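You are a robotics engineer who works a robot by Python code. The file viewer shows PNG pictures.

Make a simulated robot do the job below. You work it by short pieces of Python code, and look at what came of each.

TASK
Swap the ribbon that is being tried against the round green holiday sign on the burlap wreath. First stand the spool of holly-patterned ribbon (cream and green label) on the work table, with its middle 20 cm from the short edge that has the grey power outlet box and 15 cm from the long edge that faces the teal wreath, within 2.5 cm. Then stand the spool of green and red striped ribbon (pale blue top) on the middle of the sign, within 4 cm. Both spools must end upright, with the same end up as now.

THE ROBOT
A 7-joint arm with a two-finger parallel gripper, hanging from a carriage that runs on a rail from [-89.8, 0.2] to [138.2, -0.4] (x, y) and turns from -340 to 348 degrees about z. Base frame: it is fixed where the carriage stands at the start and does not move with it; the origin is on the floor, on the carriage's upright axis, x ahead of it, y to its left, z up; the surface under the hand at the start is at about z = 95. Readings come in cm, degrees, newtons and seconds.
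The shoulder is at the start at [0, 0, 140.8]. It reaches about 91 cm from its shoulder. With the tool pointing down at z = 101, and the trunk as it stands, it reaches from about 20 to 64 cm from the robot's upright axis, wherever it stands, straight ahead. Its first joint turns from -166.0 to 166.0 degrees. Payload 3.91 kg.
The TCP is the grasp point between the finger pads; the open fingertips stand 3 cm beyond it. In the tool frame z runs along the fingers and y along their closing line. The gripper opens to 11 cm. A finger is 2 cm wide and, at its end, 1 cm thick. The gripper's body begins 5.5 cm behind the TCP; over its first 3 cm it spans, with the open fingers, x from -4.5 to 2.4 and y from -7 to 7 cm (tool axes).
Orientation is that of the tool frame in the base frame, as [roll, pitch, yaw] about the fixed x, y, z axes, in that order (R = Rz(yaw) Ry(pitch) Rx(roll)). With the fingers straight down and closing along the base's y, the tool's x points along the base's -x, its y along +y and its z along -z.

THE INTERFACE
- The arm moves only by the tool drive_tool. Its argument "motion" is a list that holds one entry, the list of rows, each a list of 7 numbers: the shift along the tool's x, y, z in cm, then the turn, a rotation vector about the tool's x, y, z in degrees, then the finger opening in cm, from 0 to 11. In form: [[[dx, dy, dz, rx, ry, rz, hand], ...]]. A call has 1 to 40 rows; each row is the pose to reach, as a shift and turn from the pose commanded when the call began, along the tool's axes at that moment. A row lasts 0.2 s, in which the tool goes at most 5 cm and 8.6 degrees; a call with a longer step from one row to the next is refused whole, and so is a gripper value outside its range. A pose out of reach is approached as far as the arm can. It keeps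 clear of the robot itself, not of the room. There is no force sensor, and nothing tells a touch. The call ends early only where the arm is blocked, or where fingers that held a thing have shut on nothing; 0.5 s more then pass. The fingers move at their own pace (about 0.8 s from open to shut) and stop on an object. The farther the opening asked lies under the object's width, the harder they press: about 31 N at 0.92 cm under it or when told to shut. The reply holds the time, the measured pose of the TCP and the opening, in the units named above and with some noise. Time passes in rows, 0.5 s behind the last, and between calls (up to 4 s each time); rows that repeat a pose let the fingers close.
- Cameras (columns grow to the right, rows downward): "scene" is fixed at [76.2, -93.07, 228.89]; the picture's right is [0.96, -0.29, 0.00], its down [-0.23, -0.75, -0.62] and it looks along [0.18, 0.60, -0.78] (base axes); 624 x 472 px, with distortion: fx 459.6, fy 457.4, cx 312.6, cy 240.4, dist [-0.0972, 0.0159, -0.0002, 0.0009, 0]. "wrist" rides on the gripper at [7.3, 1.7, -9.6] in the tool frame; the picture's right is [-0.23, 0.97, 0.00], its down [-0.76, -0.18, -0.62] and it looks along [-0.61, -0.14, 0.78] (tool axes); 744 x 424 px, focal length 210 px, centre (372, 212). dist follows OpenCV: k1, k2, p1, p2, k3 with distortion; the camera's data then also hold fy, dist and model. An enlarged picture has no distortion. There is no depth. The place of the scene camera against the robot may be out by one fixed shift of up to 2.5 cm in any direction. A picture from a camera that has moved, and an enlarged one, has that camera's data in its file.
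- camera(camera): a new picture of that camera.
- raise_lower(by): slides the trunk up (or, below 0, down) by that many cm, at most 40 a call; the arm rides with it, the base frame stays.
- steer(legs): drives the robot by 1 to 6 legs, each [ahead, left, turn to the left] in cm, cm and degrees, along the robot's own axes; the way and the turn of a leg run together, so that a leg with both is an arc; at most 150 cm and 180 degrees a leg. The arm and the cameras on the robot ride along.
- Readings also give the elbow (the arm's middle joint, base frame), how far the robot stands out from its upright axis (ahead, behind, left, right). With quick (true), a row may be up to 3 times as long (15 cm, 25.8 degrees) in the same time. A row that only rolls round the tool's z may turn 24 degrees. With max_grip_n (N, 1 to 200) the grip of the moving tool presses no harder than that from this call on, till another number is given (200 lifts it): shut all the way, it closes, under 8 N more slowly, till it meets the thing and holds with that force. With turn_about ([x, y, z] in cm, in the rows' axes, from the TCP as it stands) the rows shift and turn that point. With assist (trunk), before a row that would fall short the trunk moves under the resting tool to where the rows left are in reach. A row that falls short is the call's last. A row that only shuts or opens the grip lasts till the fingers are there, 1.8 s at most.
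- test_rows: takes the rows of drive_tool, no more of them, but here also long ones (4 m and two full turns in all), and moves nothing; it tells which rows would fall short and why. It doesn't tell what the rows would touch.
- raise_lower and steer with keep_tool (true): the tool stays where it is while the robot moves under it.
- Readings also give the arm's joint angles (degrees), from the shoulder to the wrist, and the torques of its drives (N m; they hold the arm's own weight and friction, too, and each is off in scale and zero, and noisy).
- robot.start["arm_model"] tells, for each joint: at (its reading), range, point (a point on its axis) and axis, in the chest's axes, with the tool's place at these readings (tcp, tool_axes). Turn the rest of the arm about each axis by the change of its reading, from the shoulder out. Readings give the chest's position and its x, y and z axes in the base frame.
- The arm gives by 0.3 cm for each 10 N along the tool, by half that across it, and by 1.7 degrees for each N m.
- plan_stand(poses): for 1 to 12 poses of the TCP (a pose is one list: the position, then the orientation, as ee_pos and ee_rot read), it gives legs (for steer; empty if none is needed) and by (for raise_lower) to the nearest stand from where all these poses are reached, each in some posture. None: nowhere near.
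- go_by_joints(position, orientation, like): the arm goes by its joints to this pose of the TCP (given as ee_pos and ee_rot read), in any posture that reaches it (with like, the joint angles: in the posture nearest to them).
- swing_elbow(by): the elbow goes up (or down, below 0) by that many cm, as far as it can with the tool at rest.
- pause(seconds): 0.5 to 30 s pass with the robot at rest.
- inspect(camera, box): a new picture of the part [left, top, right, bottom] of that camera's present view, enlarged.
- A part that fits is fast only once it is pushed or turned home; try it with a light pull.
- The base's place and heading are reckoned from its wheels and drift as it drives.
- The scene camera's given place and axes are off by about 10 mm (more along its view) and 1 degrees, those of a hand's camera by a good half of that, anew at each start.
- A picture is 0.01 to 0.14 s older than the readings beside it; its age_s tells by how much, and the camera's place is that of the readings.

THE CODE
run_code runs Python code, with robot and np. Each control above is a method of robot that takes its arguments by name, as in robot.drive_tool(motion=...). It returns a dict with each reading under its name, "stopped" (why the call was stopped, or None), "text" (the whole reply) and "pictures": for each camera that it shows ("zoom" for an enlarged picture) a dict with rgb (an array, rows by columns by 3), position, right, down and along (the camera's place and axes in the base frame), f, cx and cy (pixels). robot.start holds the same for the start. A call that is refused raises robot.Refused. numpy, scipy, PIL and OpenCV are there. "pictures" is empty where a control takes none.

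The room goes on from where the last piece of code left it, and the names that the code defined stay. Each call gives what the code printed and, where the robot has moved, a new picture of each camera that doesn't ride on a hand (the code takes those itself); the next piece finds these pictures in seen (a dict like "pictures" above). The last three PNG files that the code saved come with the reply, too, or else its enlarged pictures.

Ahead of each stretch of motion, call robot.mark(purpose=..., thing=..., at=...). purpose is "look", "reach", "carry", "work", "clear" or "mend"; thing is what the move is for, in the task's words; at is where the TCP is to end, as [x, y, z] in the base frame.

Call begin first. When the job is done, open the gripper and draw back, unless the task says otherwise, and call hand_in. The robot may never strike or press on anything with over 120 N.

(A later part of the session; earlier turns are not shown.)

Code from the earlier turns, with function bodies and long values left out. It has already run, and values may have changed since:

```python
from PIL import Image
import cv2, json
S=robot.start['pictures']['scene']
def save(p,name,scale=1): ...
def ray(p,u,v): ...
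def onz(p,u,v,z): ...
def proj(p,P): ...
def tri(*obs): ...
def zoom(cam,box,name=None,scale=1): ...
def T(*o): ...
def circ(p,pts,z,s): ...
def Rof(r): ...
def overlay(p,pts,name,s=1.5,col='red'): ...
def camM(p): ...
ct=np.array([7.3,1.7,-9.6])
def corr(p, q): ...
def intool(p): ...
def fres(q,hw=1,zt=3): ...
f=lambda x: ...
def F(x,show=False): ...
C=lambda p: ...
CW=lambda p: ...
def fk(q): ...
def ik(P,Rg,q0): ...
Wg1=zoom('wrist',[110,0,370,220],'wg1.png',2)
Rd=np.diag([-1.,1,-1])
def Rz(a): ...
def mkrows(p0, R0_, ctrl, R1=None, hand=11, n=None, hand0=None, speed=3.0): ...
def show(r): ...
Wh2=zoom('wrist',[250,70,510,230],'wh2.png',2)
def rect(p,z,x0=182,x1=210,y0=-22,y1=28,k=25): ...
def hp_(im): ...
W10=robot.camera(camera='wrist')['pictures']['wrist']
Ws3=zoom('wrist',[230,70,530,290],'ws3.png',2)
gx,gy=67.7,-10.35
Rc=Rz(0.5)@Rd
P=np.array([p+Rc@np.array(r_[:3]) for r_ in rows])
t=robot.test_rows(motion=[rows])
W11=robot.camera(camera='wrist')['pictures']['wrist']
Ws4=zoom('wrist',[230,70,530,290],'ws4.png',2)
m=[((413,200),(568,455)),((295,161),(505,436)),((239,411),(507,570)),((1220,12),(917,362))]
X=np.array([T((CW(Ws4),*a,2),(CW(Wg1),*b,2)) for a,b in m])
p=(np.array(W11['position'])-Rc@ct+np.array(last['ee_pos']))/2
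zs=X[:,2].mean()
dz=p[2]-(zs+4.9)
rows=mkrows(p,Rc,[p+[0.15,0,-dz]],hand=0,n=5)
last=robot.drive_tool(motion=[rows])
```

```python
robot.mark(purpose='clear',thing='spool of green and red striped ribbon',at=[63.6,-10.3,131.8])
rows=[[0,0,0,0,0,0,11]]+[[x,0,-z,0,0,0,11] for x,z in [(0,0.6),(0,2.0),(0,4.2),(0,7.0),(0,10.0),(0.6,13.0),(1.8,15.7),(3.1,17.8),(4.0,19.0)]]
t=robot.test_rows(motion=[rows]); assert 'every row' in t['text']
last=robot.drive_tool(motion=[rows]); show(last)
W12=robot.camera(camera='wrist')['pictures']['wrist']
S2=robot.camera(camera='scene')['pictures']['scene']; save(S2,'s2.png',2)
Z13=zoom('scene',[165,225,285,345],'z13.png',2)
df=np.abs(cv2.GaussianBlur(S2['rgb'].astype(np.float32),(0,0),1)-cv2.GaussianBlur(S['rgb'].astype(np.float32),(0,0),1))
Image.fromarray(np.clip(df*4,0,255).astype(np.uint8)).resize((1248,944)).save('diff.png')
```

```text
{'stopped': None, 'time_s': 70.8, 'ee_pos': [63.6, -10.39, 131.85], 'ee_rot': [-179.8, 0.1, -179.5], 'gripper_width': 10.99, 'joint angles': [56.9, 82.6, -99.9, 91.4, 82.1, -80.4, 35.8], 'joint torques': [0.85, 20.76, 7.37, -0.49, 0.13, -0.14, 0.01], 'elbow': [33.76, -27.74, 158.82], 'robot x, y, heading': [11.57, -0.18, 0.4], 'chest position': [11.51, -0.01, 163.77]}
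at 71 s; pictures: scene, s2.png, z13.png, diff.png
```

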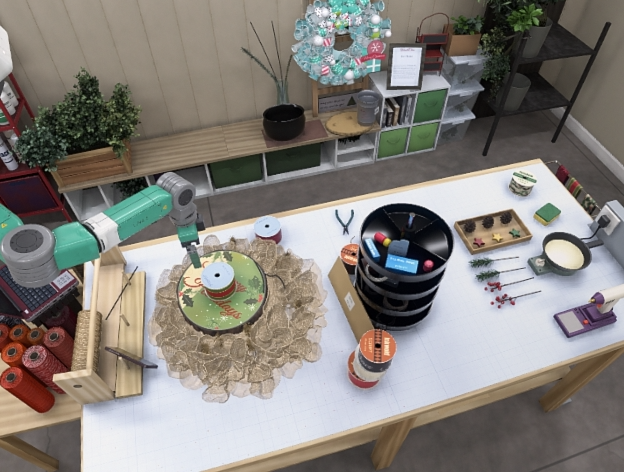

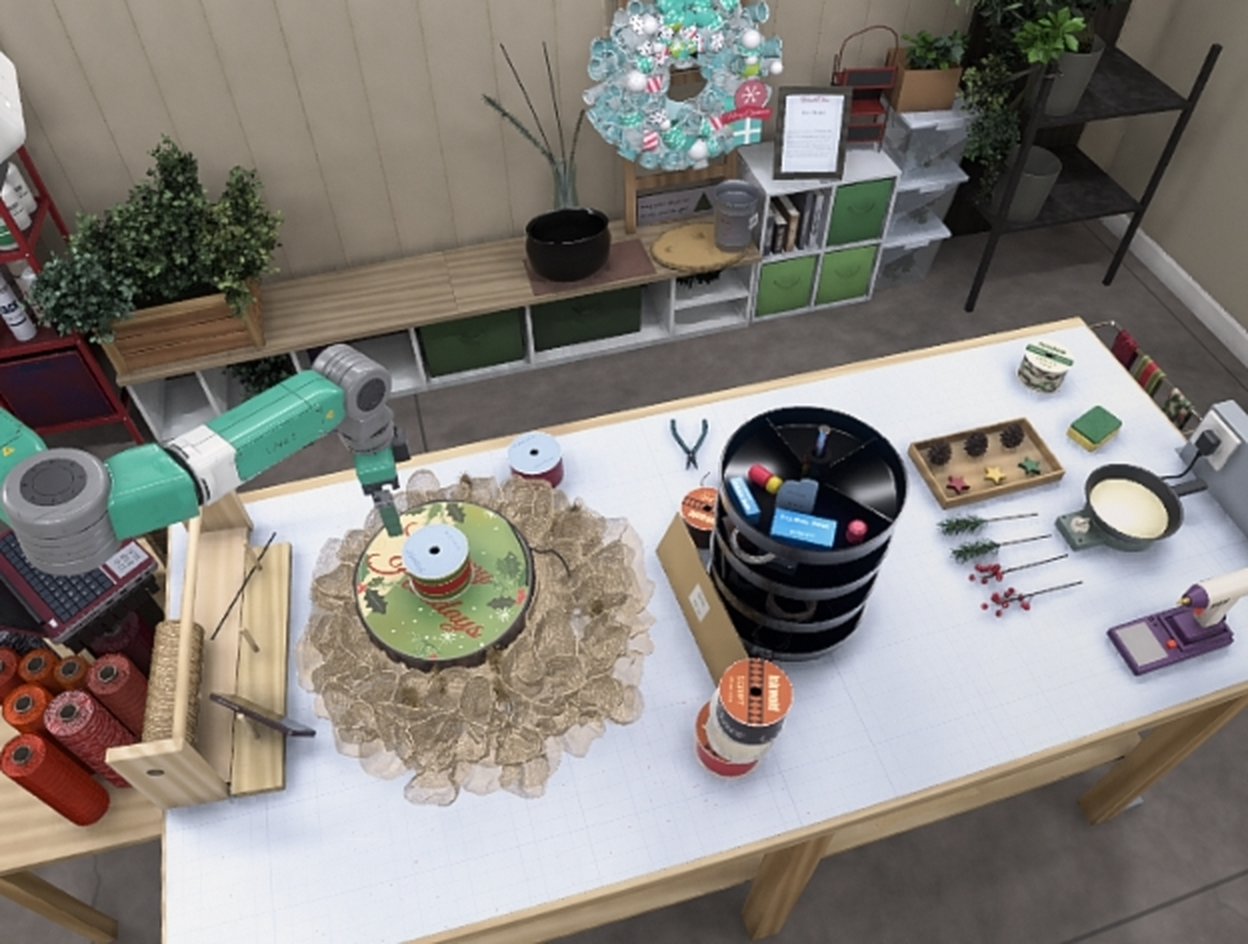

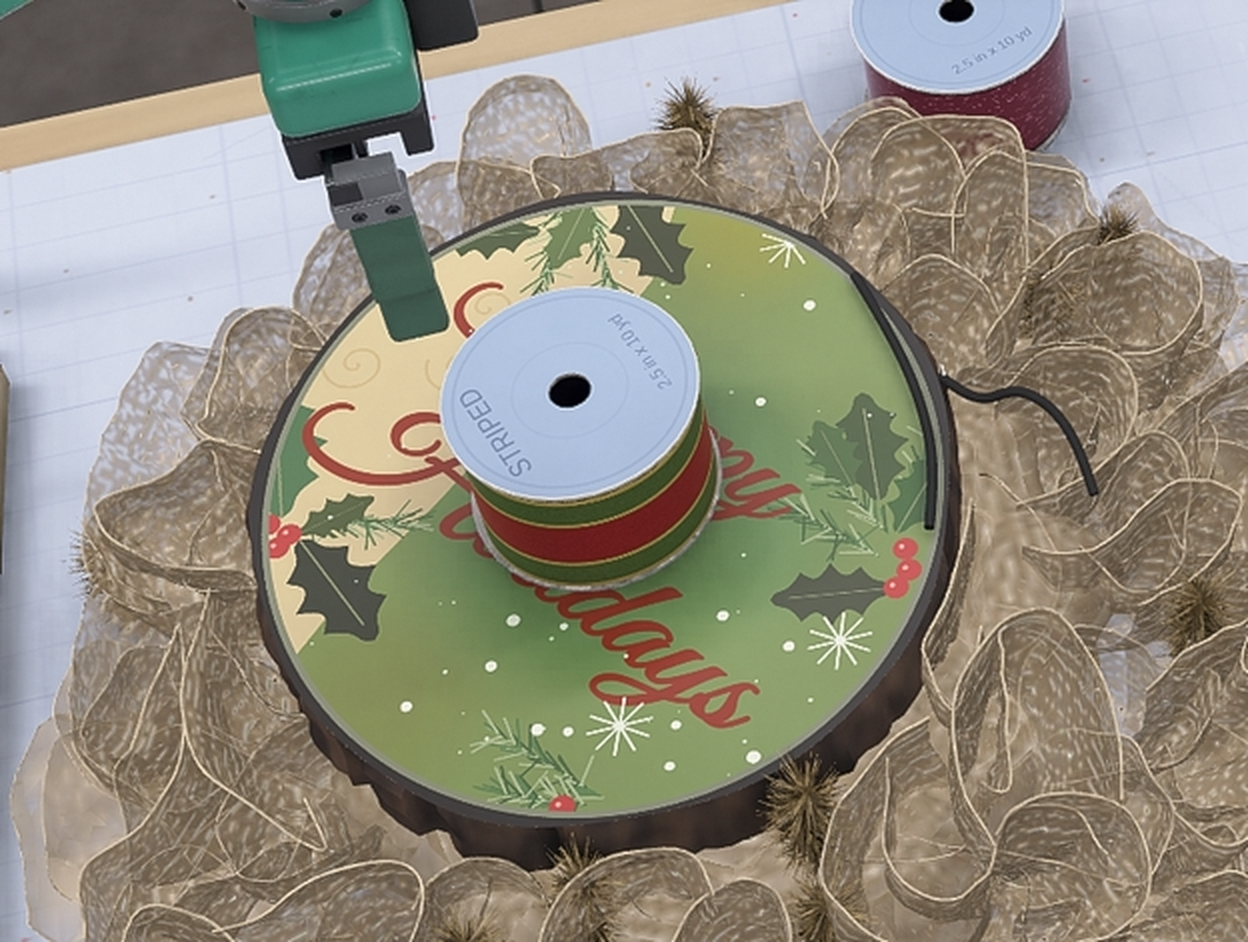

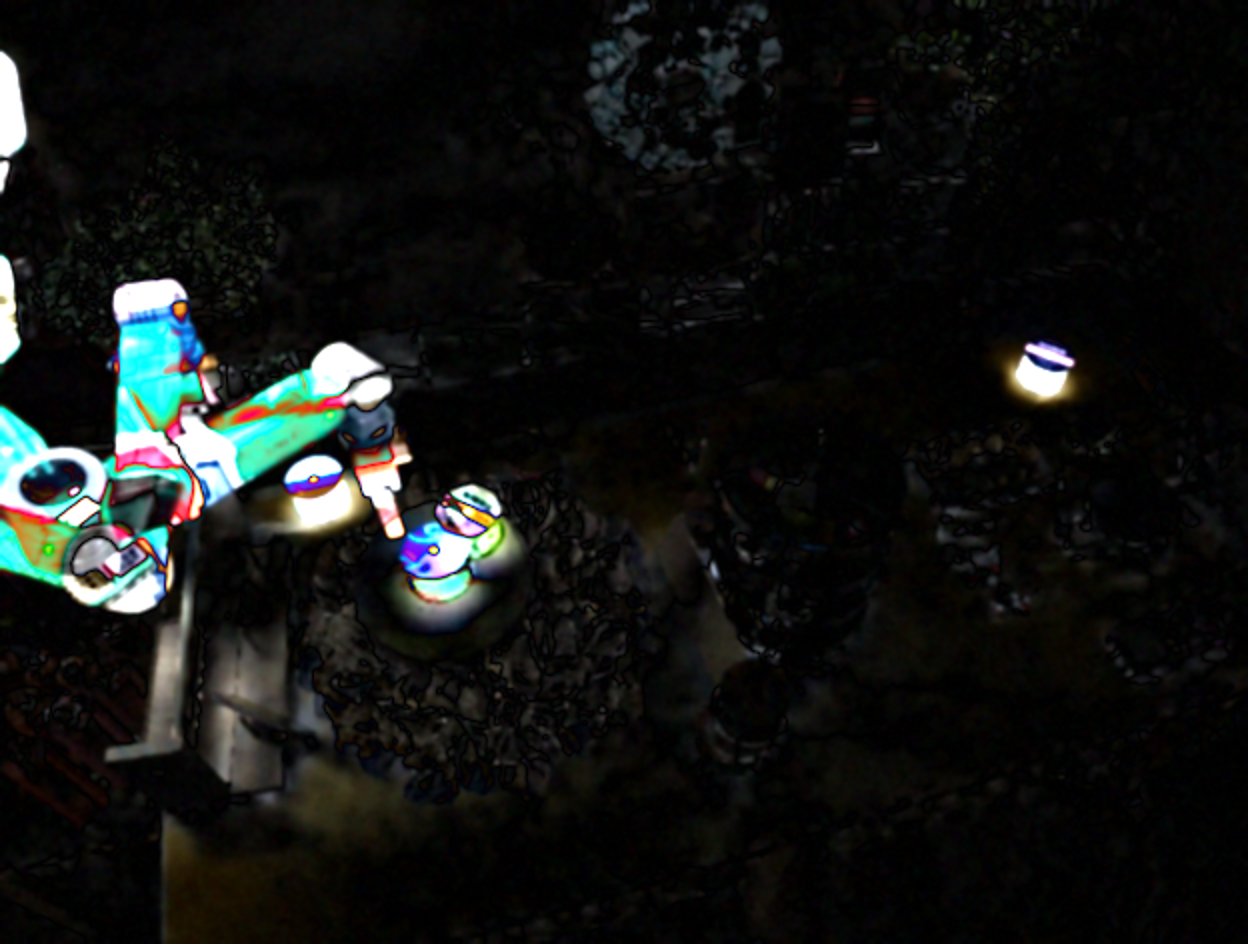

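```python
P=np.array([onz(C(Z13),u/2,v/2,107.8)[:2] for u,v in [(250,545),(295,388),(440,245),(620,191),(800,232),(915,345),(952,500),(910,640),(765,772),(570,826),(400,780),(295,680)]])
el=cv2.fitEllipse(P.astype(np.float32)); s_=onz(C(Z13),569/2,391/2,114.5); print(el,s_,np.linalg.norm(s_[:2]-el[0]))
```

```text
((67.55221557617188, -10.15011215209961), (28.154176712036133, 30.51443099975586), 1.1806737184524536) [ 67.25  -9.86 114.5 ] 0.4141515679851027
at 71 s; pictures: none, as the robot has not moved
```

Request:
hand_in()

```text
Handed in.
```

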